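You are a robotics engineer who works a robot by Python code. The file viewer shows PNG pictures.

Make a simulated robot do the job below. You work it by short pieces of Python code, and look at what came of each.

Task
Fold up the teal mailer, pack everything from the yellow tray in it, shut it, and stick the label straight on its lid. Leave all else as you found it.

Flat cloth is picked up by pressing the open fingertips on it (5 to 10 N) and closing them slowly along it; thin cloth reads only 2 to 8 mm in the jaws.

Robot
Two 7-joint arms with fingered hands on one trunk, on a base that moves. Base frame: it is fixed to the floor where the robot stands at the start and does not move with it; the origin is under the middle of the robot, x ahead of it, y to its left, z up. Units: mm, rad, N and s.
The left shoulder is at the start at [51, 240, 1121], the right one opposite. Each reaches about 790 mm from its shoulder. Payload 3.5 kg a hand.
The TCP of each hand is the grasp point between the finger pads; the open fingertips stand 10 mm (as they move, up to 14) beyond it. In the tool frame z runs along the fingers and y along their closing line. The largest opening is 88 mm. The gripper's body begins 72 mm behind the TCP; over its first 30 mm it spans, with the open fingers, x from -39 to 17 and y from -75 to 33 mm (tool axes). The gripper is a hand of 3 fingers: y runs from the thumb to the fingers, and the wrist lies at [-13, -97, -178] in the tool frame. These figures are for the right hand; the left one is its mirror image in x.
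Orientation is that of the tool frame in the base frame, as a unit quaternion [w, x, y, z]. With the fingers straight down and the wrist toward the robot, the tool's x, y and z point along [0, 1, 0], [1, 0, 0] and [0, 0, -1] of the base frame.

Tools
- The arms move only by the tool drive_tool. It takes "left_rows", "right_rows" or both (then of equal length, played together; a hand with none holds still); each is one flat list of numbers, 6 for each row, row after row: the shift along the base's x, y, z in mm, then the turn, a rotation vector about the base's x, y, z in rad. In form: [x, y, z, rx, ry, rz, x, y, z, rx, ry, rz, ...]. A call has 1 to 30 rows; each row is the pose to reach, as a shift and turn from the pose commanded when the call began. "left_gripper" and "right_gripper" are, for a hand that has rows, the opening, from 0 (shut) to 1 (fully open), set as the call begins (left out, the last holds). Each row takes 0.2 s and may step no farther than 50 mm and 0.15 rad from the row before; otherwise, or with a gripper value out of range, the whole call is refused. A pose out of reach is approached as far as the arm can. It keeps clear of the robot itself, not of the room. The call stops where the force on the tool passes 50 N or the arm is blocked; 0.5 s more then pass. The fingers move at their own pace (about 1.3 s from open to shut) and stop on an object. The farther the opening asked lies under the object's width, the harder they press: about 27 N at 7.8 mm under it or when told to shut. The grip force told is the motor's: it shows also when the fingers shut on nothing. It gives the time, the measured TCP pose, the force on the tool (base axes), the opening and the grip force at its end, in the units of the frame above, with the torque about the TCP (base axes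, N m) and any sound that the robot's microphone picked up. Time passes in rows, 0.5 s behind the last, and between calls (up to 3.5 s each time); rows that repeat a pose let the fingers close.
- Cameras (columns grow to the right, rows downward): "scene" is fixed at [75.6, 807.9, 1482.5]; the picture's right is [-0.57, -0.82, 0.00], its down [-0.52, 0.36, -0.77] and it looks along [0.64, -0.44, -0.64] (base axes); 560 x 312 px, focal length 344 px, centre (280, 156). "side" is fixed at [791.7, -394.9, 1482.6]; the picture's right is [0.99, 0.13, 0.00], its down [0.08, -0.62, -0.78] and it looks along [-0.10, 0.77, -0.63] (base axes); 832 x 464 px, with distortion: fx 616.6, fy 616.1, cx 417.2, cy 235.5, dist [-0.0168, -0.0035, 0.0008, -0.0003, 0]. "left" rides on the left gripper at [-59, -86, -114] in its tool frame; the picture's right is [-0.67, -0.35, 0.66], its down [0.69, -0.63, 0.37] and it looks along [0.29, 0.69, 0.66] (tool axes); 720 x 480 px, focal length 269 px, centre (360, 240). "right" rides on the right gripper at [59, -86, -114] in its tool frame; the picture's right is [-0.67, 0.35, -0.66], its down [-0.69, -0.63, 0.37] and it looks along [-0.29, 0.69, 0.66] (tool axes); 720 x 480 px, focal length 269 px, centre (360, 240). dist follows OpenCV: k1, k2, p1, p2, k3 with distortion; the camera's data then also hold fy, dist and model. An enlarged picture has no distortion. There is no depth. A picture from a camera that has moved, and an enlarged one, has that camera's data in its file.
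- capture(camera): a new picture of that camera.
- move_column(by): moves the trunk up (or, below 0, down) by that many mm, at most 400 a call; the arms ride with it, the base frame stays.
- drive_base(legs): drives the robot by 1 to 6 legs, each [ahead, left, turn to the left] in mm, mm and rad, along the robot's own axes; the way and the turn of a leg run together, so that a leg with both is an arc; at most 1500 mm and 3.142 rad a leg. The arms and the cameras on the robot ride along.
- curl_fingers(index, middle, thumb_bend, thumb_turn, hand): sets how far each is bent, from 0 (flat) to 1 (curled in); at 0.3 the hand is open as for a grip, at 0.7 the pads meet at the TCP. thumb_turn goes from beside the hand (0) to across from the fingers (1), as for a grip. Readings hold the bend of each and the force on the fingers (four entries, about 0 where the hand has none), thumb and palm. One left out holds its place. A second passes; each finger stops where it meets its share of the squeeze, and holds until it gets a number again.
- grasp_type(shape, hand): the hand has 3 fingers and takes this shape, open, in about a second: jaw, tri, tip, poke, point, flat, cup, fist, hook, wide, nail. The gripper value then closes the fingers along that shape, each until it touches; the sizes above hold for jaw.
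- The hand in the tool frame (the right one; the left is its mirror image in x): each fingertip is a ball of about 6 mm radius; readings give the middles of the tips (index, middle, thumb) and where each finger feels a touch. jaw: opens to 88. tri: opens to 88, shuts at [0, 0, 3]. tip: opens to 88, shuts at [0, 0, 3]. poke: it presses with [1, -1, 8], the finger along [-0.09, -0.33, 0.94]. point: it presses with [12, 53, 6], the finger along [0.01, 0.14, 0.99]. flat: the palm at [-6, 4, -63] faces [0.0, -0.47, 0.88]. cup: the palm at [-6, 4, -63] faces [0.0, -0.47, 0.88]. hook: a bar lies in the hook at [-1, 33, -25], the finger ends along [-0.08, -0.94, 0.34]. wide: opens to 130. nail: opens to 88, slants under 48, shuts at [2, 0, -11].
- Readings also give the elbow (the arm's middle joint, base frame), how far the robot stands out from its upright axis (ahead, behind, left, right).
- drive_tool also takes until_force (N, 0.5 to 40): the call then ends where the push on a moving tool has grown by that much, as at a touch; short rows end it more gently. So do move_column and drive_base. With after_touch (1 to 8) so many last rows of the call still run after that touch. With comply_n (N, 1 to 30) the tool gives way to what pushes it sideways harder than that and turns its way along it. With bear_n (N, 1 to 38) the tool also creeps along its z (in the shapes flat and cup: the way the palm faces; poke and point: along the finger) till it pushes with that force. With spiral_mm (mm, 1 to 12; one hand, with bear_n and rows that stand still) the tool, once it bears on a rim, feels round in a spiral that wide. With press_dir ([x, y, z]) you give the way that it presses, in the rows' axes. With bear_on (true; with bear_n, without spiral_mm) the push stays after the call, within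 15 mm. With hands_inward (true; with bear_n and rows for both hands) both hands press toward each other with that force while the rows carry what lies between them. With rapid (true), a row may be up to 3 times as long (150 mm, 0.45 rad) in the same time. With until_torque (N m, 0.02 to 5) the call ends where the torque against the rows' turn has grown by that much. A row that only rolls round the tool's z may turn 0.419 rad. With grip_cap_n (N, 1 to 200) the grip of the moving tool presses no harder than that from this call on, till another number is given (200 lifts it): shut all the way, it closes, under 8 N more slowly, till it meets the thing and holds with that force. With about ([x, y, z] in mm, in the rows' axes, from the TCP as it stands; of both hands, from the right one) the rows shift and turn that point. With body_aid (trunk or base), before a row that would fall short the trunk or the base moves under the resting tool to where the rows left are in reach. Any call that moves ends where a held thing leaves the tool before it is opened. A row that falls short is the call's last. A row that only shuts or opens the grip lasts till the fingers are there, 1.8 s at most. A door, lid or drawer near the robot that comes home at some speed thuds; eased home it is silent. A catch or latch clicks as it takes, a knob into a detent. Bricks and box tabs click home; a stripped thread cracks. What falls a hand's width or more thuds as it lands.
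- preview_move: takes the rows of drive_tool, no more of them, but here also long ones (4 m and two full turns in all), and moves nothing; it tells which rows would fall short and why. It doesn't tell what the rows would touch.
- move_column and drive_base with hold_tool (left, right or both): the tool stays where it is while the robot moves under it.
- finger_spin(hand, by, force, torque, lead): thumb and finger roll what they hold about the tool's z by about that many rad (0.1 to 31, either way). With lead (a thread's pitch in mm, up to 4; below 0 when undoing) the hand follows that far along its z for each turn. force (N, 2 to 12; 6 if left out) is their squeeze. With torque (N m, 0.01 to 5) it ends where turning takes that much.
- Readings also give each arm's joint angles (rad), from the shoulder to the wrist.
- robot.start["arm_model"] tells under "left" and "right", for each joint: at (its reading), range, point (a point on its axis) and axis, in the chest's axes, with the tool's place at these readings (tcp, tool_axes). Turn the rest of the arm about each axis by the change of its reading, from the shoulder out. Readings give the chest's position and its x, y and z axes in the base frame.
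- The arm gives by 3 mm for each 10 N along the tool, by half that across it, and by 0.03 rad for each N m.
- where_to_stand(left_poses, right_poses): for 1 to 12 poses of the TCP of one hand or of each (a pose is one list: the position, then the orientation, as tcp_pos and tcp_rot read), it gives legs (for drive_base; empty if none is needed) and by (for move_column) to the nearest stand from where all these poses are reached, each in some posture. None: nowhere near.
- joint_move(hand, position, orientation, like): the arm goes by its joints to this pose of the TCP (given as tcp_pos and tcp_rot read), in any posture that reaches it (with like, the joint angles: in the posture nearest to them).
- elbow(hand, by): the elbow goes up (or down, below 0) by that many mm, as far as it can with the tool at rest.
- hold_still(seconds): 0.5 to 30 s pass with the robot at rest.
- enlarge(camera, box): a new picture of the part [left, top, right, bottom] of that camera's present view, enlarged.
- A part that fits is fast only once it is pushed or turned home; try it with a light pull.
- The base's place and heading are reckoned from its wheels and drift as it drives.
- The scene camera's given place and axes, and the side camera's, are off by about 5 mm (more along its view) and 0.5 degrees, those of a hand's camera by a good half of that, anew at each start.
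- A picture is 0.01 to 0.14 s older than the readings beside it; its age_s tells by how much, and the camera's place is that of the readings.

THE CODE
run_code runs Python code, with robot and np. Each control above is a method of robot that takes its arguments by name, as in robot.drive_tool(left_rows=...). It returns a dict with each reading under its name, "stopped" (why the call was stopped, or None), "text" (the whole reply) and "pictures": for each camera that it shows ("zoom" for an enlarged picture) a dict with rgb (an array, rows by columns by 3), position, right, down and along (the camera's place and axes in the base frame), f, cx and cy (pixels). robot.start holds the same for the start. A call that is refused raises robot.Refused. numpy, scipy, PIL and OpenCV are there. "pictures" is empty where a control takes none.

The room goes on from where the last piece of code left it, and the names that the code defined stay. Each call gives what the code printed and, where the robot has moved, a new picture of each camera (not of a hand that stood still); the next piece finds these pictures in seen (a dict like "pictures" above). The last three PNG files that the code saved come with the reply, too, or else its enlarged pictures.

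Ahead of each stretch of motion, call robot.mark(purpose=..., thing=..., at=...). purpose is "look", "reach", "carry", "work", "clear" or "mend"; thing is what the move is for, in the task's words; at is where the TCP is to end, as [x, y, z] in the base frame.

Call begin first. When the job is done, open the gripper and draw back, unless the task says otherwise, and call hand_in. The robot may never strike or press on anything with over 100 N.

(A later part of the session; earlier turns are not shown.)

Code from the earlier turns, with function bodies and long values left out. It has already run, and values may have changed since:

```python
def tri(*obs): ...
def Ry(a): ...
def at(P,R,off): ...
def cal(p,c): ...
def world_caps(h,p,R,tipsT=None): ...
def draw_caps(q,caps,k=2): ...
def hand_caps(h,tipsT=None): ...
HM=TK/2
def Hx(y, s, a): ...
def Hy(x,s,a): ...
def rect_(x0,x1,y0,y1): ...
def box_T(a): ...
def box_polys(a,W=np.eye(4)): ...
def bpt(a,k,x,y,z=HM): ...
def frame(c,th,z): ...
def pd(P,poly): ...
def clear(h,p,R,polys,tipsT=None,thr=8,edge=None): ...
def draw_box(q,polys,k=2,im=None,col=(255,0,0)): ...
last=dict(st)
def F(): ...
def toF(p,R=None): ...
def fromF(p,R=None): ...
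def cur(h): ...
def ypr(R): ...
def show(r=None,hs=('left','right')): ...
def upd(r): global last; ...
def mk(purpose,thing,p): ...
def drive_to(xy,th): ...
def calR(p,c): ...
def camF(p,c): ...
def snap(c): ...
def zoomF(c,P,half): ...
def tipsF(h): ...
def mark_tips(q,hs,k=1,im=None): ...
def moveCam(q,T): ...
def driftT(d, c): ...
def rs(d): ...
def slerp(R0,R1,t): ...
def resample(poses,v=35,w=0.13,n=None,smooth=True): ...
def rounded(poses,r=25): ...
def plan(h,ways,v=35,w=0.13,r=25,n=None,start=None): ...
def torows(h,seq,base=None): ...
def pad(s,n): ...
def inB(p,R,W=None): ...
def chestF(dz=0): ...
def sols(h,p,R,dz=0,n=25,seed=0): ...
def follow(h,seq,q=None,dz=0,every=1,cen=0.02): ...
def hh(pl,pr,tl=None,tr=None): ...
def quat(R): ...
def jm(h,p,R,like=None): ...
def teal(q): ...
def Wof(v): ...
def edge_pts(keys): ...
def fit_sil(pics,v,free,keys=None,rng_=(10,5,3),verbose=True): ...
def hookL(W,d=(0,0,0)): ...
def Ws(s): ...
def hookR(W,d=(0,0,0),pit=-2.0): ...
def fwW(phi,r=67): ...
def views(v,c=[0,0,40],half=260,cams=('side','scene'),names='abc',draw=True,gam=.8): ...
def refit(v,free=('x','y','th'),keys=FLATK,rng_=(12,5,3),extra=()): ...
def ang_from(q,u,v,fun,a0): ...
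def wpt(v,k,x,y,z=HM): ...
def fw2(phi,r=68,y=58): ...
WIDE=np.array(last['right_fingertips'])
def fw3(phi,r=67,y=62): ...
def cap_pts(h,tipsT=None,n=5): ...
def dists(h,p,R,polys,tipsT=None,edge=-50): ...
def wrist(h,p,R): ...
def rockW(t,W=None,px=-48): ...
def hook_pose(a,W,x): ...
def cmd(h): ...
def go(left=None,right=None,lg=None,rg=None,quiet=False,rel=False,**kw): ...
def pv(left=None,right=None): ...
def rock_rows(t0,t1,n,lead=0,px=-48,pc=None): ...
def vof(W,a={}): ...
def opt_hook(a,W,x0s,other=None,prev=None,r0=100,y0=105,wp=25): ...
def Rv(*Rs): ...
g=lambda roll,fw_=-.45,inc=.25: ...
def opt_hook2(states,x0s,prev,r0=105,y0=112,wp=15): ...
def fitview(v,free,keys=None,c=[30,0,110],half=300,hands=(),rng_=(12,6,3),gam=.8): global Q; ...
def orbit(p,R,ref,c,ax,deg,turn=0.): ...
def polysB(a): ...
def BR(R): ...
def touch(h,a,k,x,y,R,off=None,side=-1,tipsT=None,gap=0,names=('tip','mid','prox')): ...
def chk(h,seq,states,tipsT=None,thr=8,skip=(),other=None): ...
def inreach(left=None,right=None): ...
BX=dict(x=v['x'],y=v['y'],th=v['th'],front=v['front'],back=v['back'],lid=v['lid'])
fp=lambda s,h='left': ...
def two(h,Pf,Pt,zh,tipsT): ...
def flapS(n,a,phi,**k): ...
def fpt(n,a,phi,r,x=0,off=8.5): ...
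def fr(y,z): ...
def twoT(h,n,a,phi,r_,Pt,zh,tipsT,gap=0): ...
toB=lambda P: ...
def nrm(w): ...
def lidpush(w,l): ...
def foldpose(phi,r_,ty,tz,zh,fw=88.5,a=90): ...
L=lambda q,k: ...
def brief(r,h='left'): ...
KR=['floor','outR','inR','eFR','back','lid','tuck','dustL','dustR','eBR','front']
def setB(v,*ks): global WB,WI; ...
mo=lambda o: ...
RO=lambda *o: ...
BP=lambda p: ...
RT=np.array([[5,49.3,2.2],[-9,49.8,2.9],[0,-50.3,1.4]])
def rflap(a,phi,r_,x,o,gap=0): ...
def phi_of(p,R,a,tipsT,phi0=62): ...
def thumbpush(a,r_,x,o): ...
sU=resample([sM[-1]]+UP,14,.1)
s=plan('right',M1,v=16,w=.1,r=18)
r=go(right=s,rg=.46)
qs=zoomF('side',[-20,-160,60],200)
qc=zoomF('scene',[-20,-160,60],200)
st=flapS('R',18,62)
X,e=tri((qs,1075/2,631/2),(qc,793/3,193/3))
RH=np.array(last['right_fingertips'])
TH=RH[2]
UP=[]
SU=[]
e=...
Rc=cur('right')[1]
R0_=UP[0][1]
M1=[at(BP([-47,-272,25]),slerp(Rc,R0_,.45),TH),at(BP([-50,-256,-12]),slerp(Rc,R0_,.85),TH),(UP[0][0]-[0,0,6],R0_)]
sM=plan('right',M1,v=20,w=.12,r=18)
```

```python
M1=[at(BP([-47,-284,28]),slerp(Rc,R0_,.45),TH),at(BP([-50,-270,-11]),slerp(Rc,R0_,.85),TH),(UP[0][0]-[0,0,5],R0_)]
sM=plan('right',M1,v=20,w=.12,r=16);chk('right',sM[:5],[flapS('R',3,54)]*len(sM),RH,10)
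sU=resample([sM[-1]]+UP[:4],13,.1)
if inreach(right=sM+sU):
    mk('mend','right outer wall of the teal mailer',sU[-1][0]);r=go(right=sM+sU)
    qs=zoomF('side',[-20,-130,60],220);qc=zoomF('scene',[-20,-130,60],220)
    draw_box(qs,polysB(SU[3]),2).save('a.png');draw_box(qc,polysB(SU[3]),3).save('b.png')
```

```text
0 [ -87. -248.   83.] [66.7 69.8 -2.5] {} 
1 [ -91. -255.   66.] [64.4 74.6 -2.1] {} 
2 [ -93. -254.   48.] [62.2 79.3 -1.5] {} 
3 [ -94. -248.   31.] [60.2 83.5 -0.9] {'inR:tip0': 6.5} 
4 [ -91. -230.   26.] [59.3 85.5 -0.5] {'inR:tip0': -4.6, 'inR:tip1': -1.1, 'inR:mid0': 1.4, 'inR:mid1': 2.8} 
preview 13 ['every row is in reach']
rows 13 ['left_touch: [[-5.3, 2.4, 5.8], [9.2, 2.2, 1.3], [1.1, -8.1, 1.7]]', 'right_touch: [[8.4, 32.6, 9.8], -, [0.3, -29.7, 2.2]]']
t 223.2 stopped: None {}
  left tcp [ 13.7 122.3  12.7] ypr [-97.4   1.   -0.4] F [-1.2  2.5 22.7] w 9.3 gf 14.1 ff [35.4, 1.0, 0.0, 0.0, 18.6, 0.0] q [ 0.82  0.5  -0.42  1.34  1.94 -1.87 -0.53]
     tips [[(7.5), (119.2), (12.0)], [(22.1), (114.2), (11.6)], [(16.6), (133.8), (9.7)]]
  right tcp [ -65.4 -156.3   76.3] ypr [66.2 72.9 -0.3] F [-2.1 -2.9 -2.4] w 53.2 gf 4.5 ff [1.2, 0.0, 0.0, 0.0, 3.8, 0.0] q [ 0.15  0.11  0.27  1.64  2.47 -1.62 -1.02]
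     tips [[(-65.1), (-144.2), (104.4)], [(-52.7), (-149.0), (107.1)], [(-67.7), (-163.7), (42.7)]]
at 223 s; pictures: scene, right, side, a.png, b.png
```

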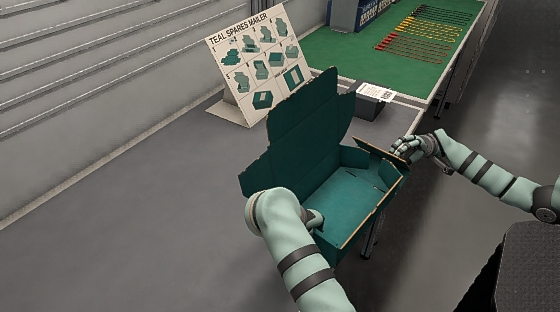

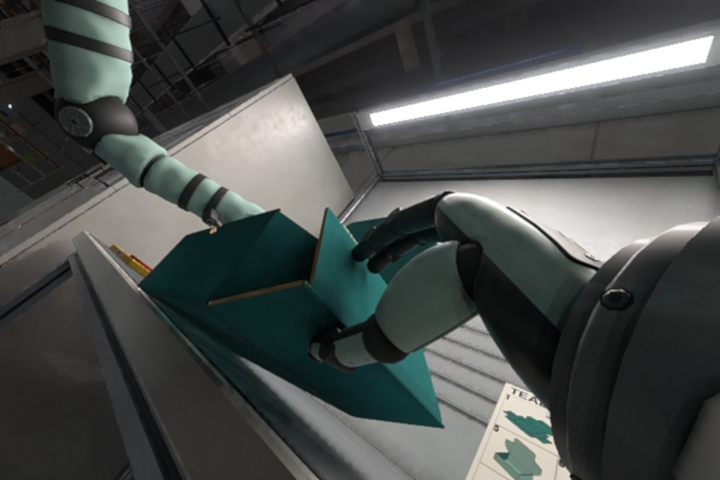

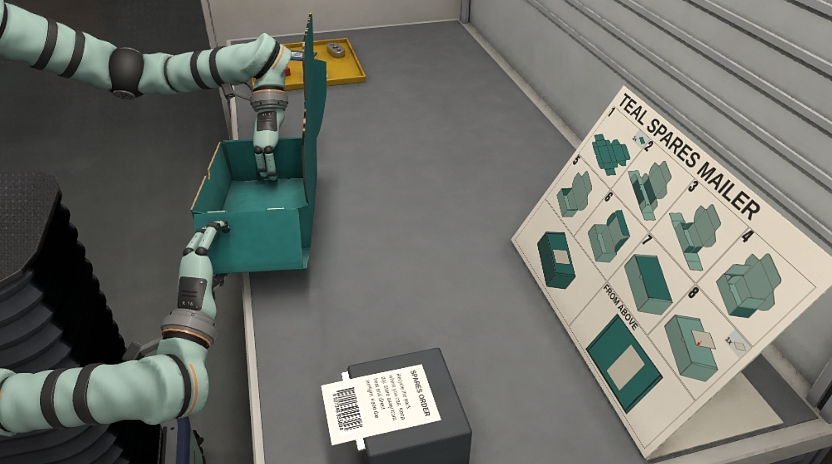

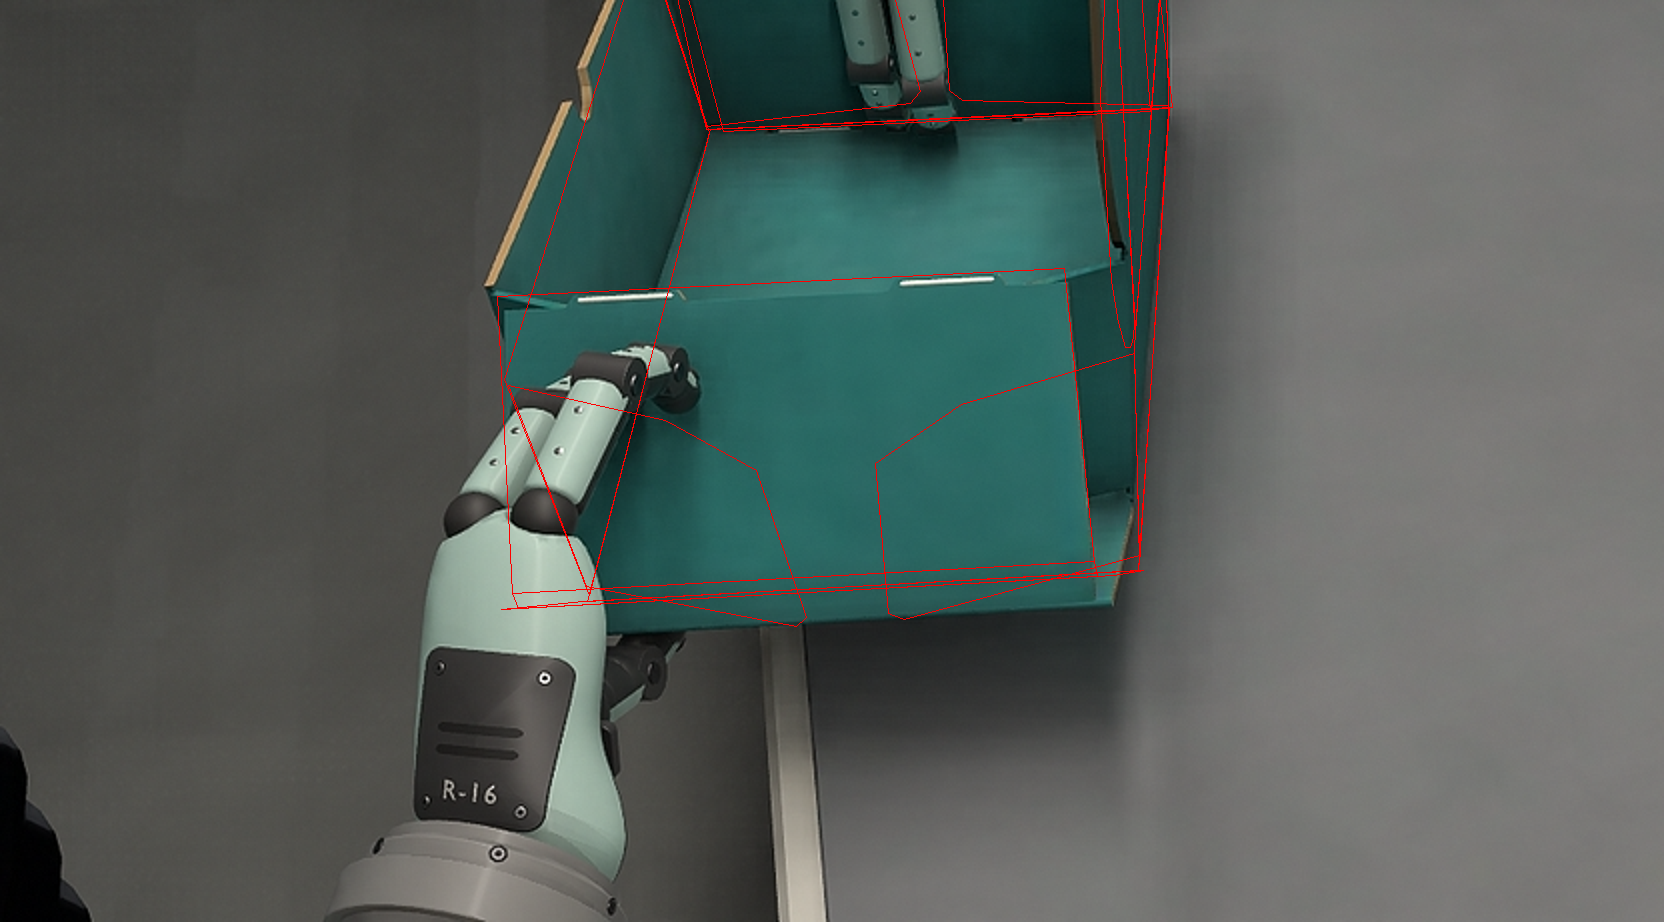

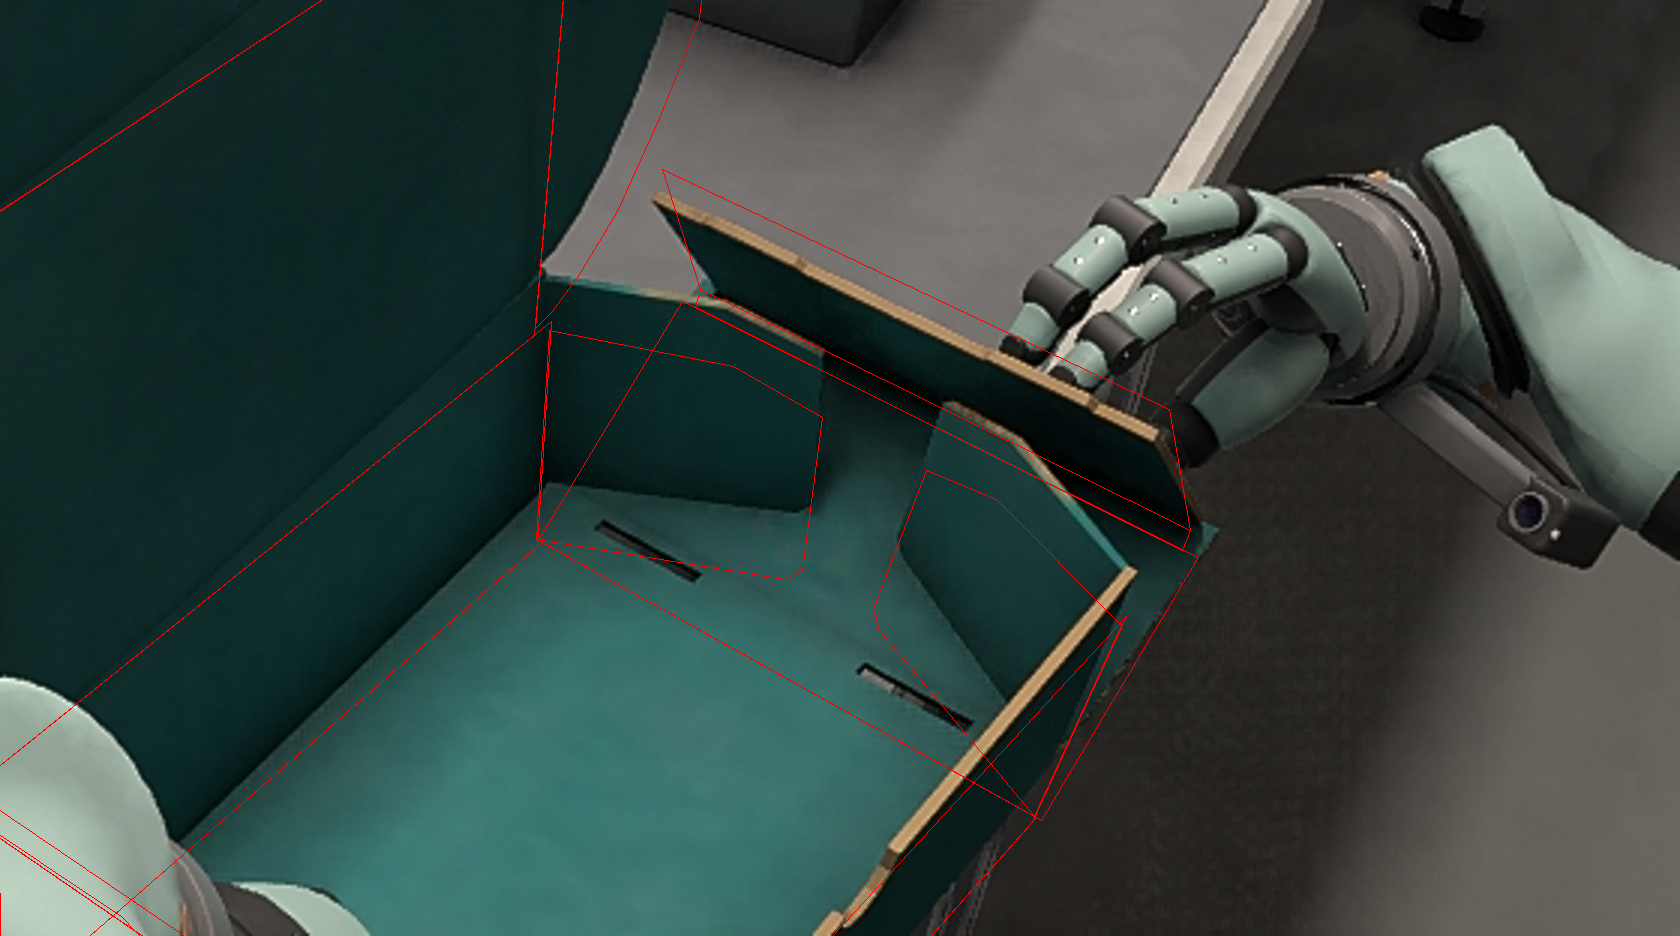

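```python
RH2=np.array(last['right_fingertips']);print(RH2)
UP=[];SU=[]
for a,r_,x,o in((48,60,-38,(77,70,0)),(60,54,-34,(80,63,0)),(74,50,-28,(84,55,0)),(84,49,-23,(88,49,0)),(89,49,-20,(90,45,0))):
    p,R=thumbpush(a,r_,x,o);ph=phi_of(p,R,a,RH,52);e=max(66,90-max(0,(88-a))*.7);UP.append((p,R));SU.append(flapS('R',a,ph,eFR=e,eBR=e));print(a,ph,toB(p+R@TH),toB(p+R@RH[1]))
chk('right',UP,SU,RH,8)
s=resample([cur('right')]+UP,8,.08)
if inreach(right=s):
    mk('work','right outer wall of the teal mailer',s[-1][0]);r=go(right=s)
    qs=zoomF('side',[-10,-30,60],280);qc=zoomF('scene',[-20,-100,60],200)
    draw_box(qs,polysB(SU[-1]),2).save('a.png');draw_box(qc,polysB(SU[-1]),3).save('b.png')
```

```text
[[  4.5  30.2   2.4]
 [ -8.9  32.9   2.2]
 [ -0.7 -34.4   2.5]]
48 87.0 [ -38.  -166.8   40.3] [ -24.2 -143.9  108.3]
60 87.0 [ -34.  -154.7   43.9] [ -20.  -123.1  108.3]
74 85.0 [ -28.  -142.3   47.1] [ -15.3 -101.2  106.2]
84 80.0 [ -23.  -133.9   49.2] [-13.  -86.1 103.6]
89 79.0 [ -20.  -129.7   50.2] [-11.7 -77.9 101.2]
0 [ -61. -141.   76.] [67.2 70.   0. ] {'inR:tip0': -0.6, 'outR:ttip': -0.1, 'inR:tip1': 1.3} 
1 [ -55. -126.   78.] [70.2 63.  -0. ] {'inR:tip0': -0.9, 'outR:ttip': -0.1, 'inR:tip1': 0.3} 
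2 [ -46. -110.   79.] [74.2 55.   0. ] {'outR:ttip': -0.1, 'inR:tip0': -0.1, 'inR:tip1': 0.4, 'eFR:ttip': 7.0} 
3 [-41. -99.  79.] [78.2 49.   0. ] {'inR:tip0': -0.8, 'inR:tip1': -0.7, 'outR:ttip': -0.1, 'eFR:ttip': 5.1} 
4 [-37. -94.  78.] [80.2 45.   0. ] {'inR:tip1': -0.5, 'inR:tip0': -0.4, 'outR:ttip': -0.1, 'eFR:ttip': 3.8} 
preview 9 ['every row is in reach']
rows 9 ['left_touch: [[-5.3, 1.9, 4.2], [9.2, 1.4, 0.8], [1.5, -9.6, 2.4]]', 'right_touch: [[4.6, 30.2, 7.0], [-9.0, 31.6, 8.4], [1.9, -34.6, 5.0]]']
t 225.5 stopped: None {}
  left tcp [ 14.3 122.6  11. ] ypr [-97.4   0.1  -0.4] F [ 1.3  1.1 19.5] w 9.3 gf 14.0 ff [32.2, 0.4, 0.0, 0.0, 15.3, 0.1] q [ 0.82  0.5  -0.42  1.35  1.92 -1.87 -0.52]
     tips [[(8.3), (120.1), (10.0)], [(22.4), (115.8), (11.3)], [(17.3), (134.1), (8.1)]]
  right tcp [-37.  -94.9  77.6] ypr [80.4 44.8  0. ] F [-1.8 -2.1 -0.2] w 56.3 gf 0.2 ff [0.5, 0.9, 0.0, 0.0, 3.2, 0.0] q [ 0.4   0.38 -0.08  1.68  2.15 -1.49 -0.71]
     tips [[(-38.0), (-69.7), (98.4)], [(-24.0), (-71.8), (99.2)], [(-42.8), (-120.6), (48.6)]]
at 226 s; pictures: scene, right, side, a.png, b.png
```

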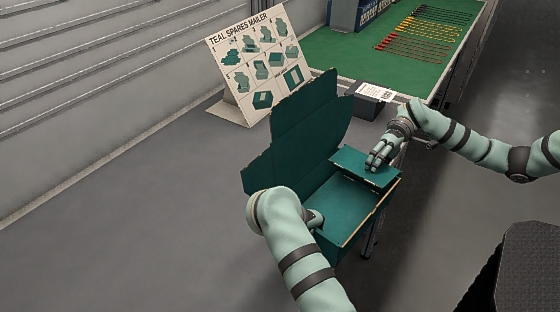

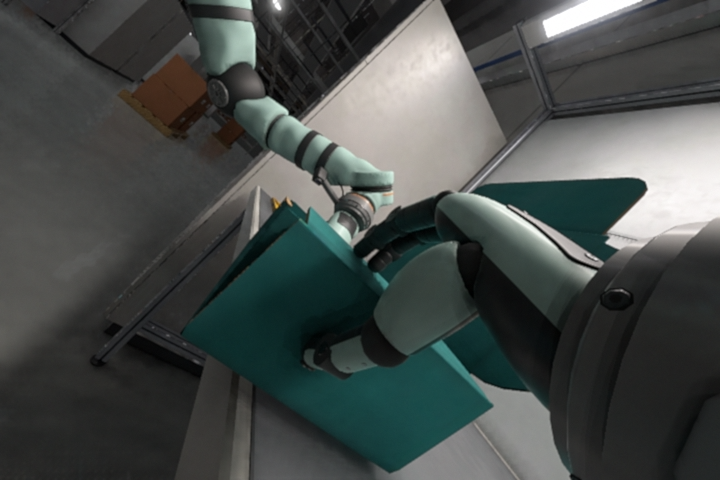

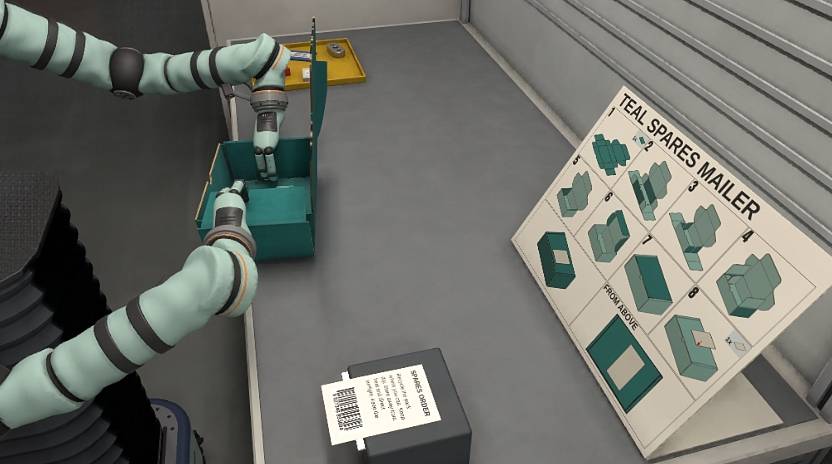

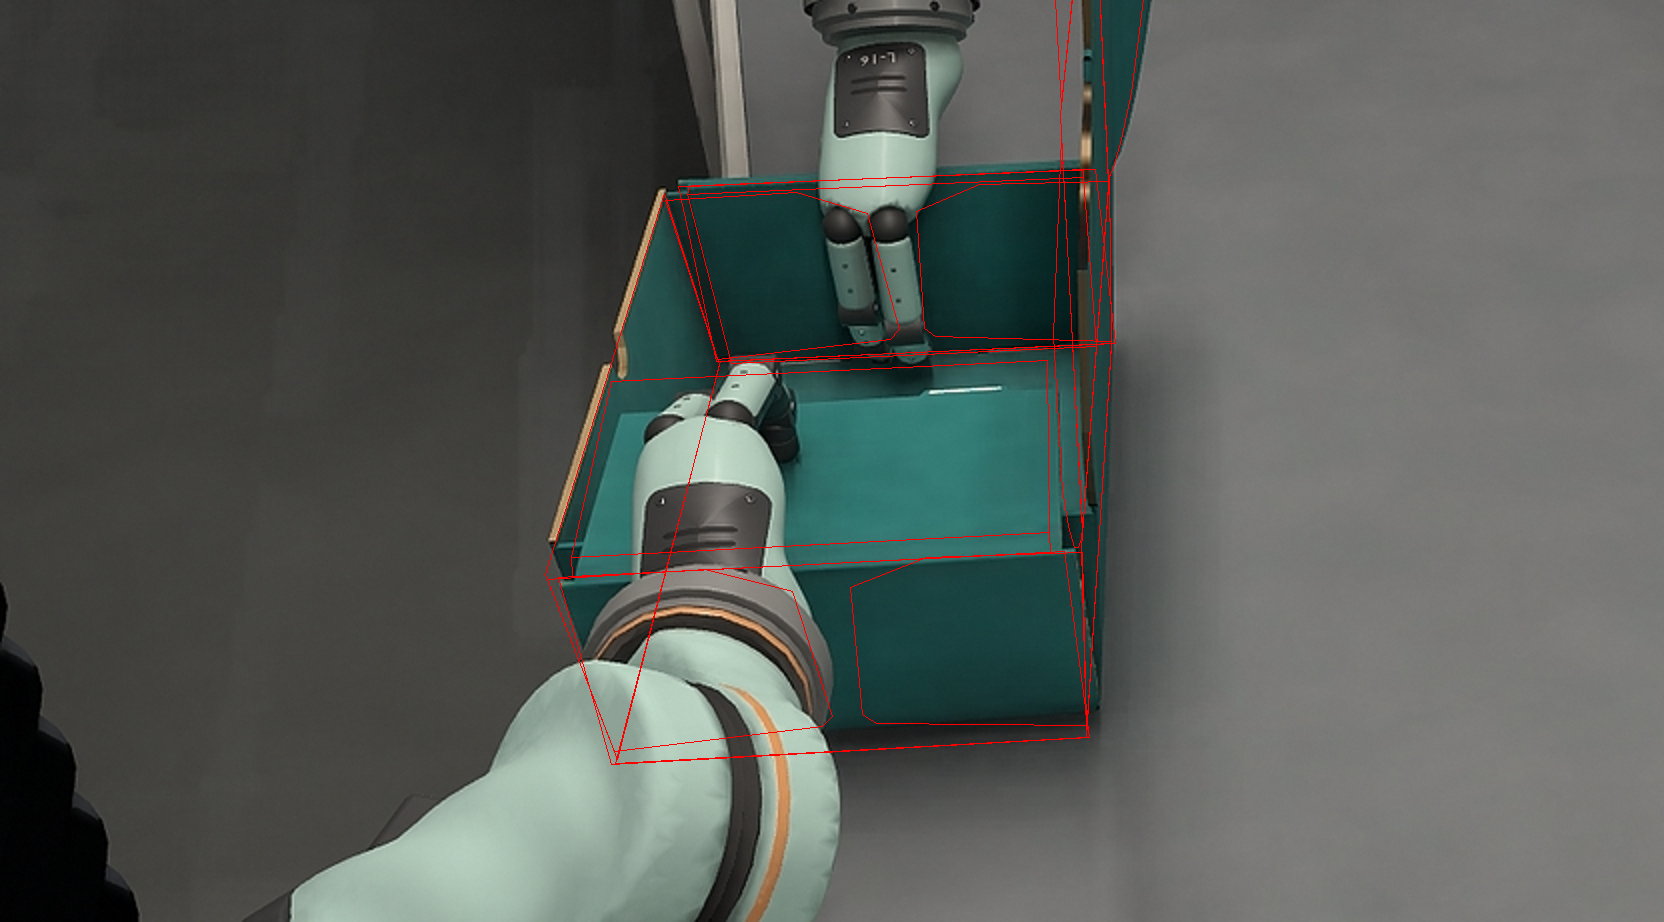

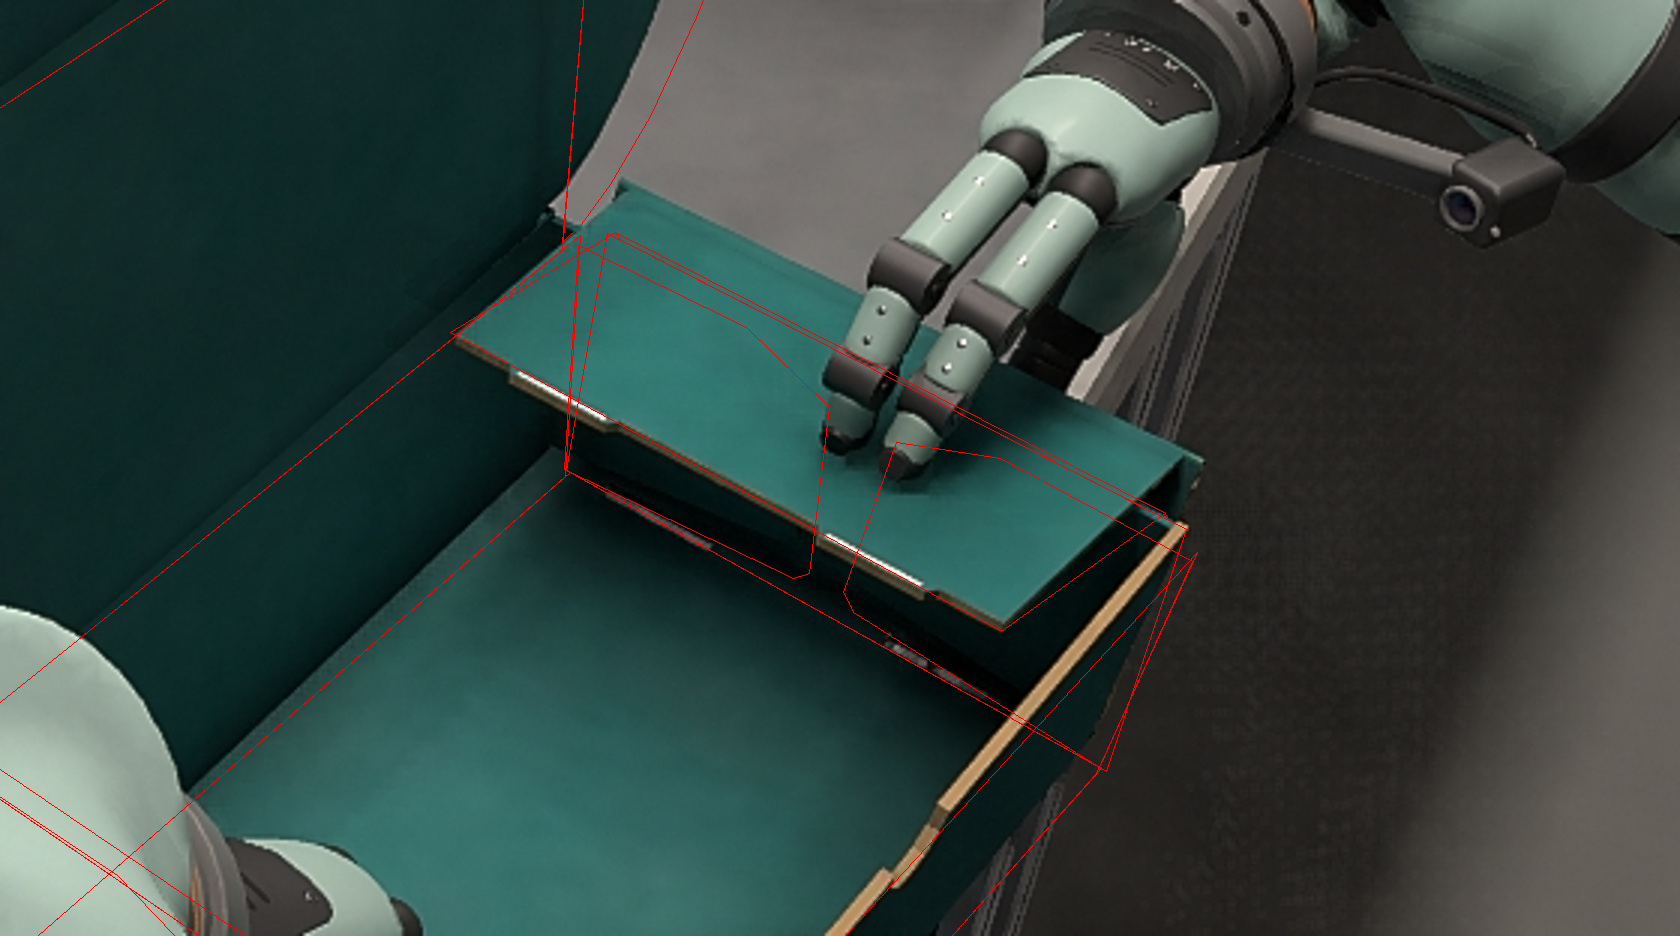

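```python
import inspect
v={**BX,'x':3,'y':9,'th':-8.8,'z':4,'tilt':0,'rol':-2,'outR':81,'brR':48,'inR':48,'eFR':80,'eBR':80,'dustR':0,'tuck':0}
v=fitview(v,[],KR,c=[20,0,100],half=260,hands=('right',))
show()
```

```text
t 225.5 stopped: None {'heard': 'click, click'}
  left tcp [ 14.3 122.6  11. ] ypr [-97.4   0.1  -0.4] F [ 1.3  1.1 19.5] w 9.3 gf 14.0 ff [32.2, 0.4, 0.0, 0.0, 15.3, 0.1] q [ 0.82  0.5  -0.42  1.35  1.92 -1.87 -0.52]
     tips [[(8.3), (120.1), (10.0)], [(22.4), (115.8), (11.3)], [(17.3), (134.1), (8.1)]]
  right tcp [-37.  -94.9  77.6] ypr [80.4 44.8  0. ] F [-1.8 -2.1 -0.2] w 56.3 gf 0.2 ff [0.5, 0.9, 0.0, 0.0, 3.2, 0.0] q [ 0.4   0.38 -0.08  1.68  2.15 -1.49 -0.71]
     tips [[(-38.0), (-69.7), (98.4)], [(-24.0), (-71.8), (99.2)], [(-42.8), (-120.6), (48.6)]]
at 226 s; pictures: a.png, b.png, c.png
```

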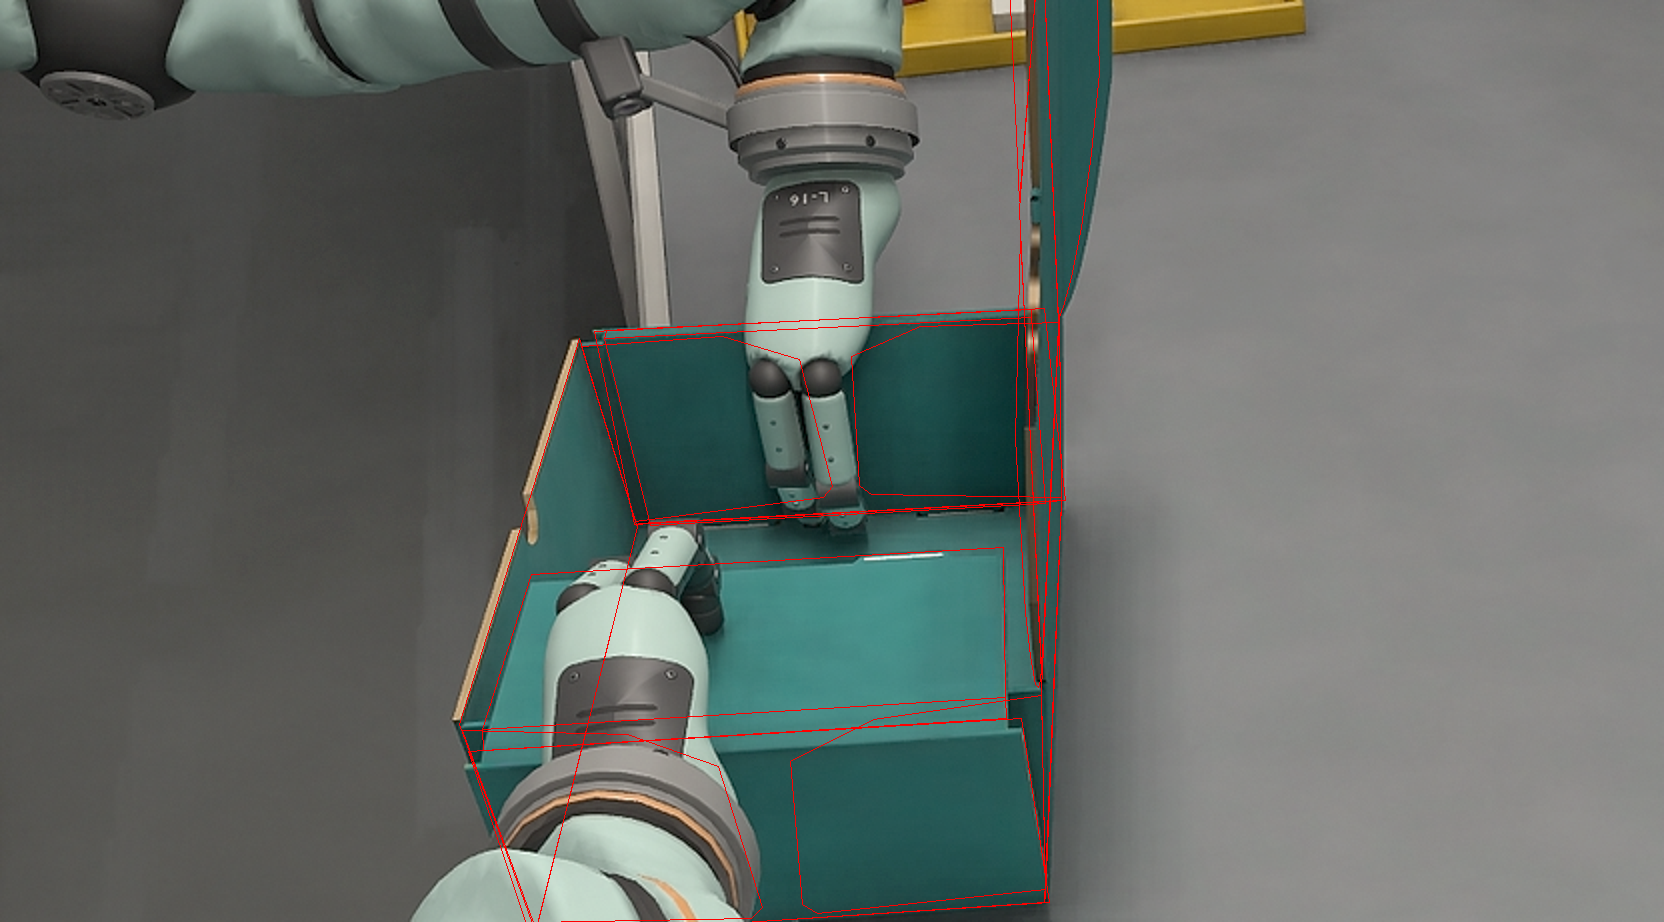

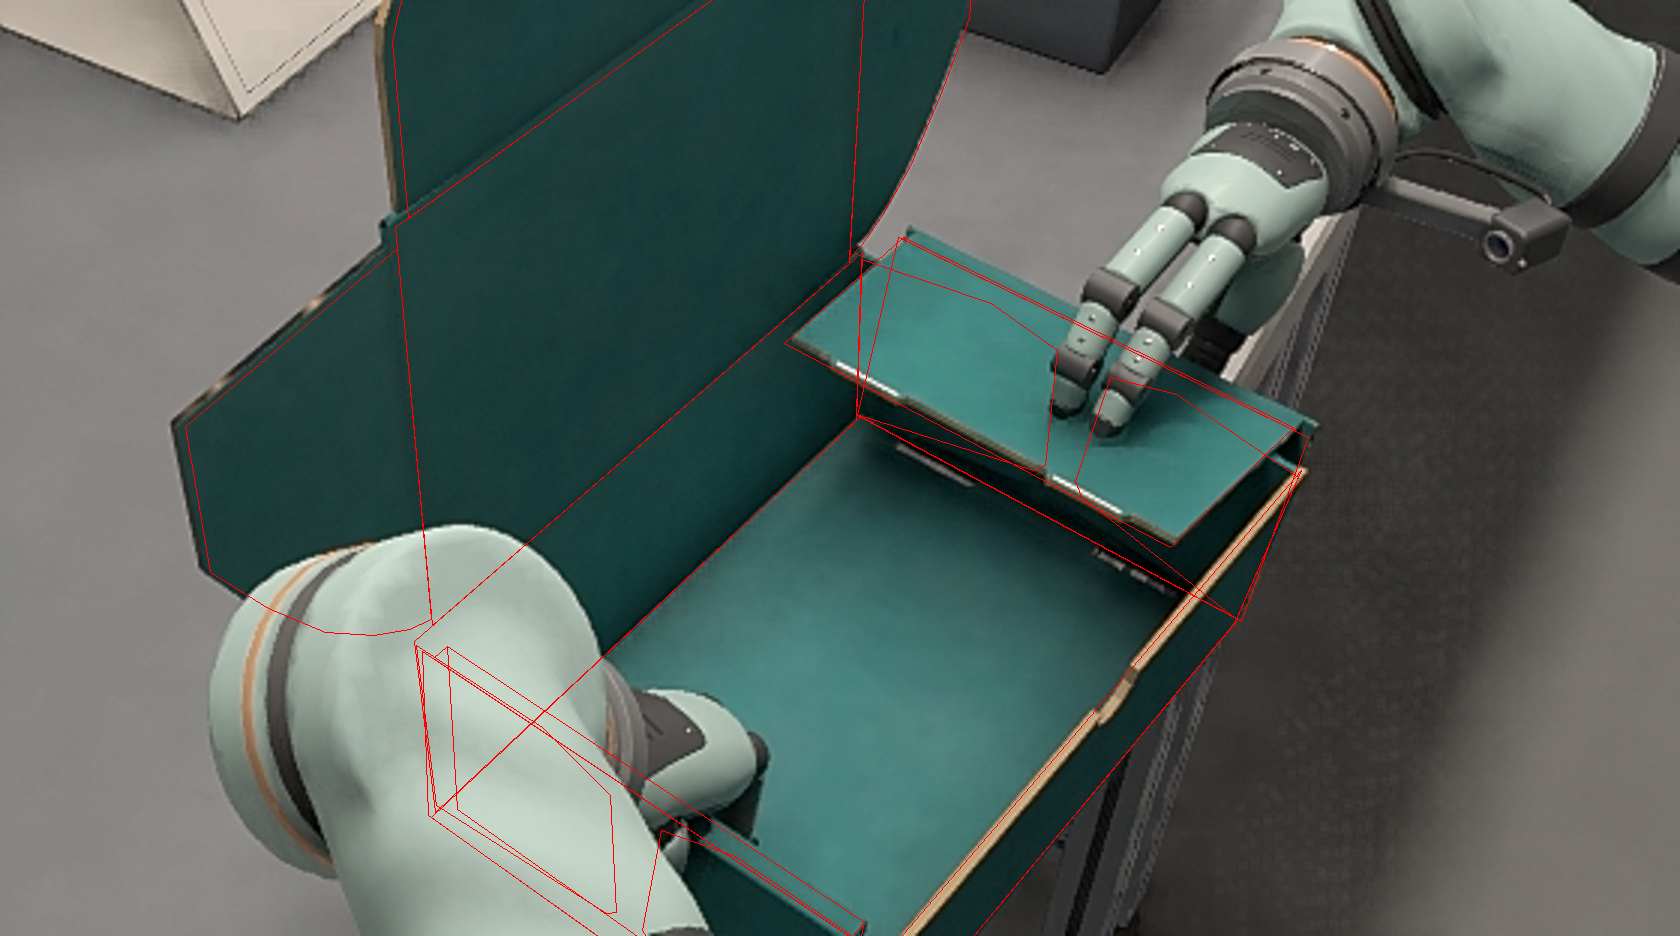

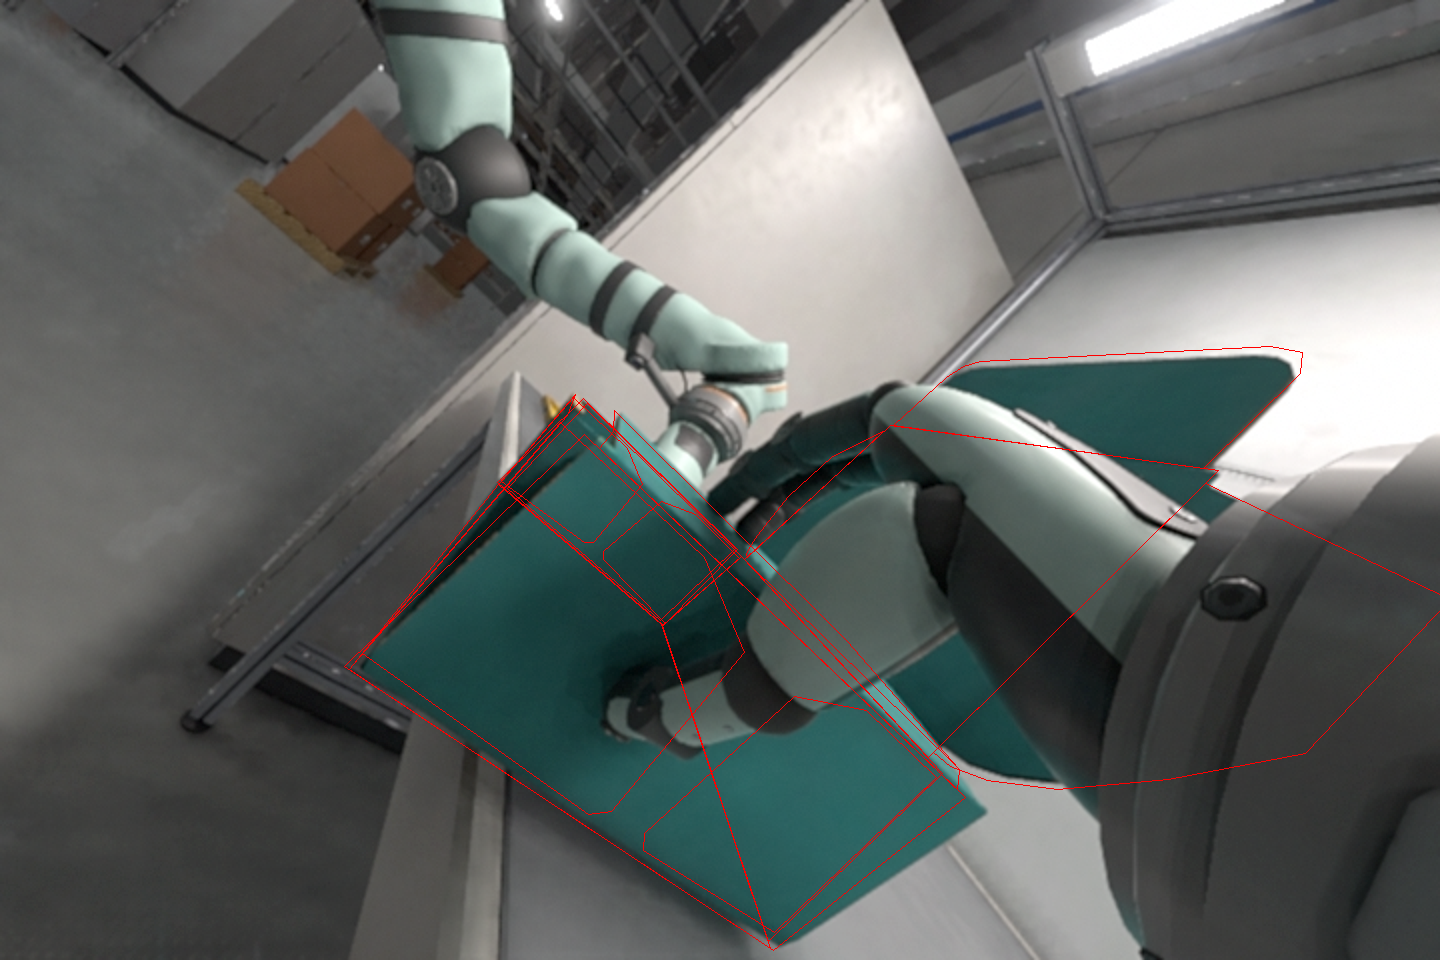

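```python
v2={**v,'outR':78,'brR':50,'inR':50}
v2=fitview(v2,['x','y','z','th','rol','tilt','outR','inR','lid','front','back','dustL','dustR','tuck'],KR,c=[20,0,100],half=300,hands=('right',),rng_=(8,5,3))
W2=Wof(v2);W2i=np.linalg.inv(W2)
for h in('left','right'):
    p,R=cur(h);print(h,(W2i@np.r_[p,1])[:3].round(1),[(W2i@np.r_[t,1])[:3].round(1) for t in tipsF(h)])
print([ (W2@np.r_[c,0,1])[:3].round(1) for c in [(77,120),(77,-120),(-77,-120),(-77,120)]])
print(RH,TH,RT,WIDE)
```

```text
{'x': 3.24, 'y': 6.48, 'z': 4.68, 'th': -8.33, 'rol': -2.61, 'tilt': 0.28, 'outR': 78.76, 'inR': 49.03, 'lid': 1.55, 'front': 85.03, 'back': 84.8, 'dustL': -16.76, 'dustR': -0.93, 'tuck': -5.98} med 1.01 {'floor': 116, 'outR': 88, 'eFR': 20, 'back': 47, 'lid': 61, 'tuck': 85, 'dustL': 57, 'dustR': 29, 'eBR': 31, 'front': 112, 'inR': 38}
left [ -5.8 116.1  11.6] [array([-11.4, 112.7,  10.5]), array([  3.2, 110.5,  11.7]), array([ -4.6, 128. ,   9.3])]
right [ -24.7 -109.3   68.1] [array([-29.3, -85.5,  90.1]), array([-15.2, -85.7,  90.8]), array([ -26.9, -134.3,   38. ])]
[array([ 96.8, 113.9,  -0.4]), array([  62. , -123.3,   10.5]), array([ -90.3, -101. ,    9.8]), array([-55.6, 136.2,  -1.2])]
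[[  4.6  35.4   2.5]
 [ -8.6  35.7   2.8]
 [ -0.3 -36.9   2.2]] [ -0.3 -36.9   2.2] [[  5.   49.3   2.2]
 [ -9.   49.8   2.9]
 [  0.  -50.3   1.4]] [[  4.8  70.4 -13. ]
 [ -8.8  71.6 -12.4]
 [  0.1 -71.2 -12.6]]
at 226 s; pictures: a.png, b.png, c.png
```

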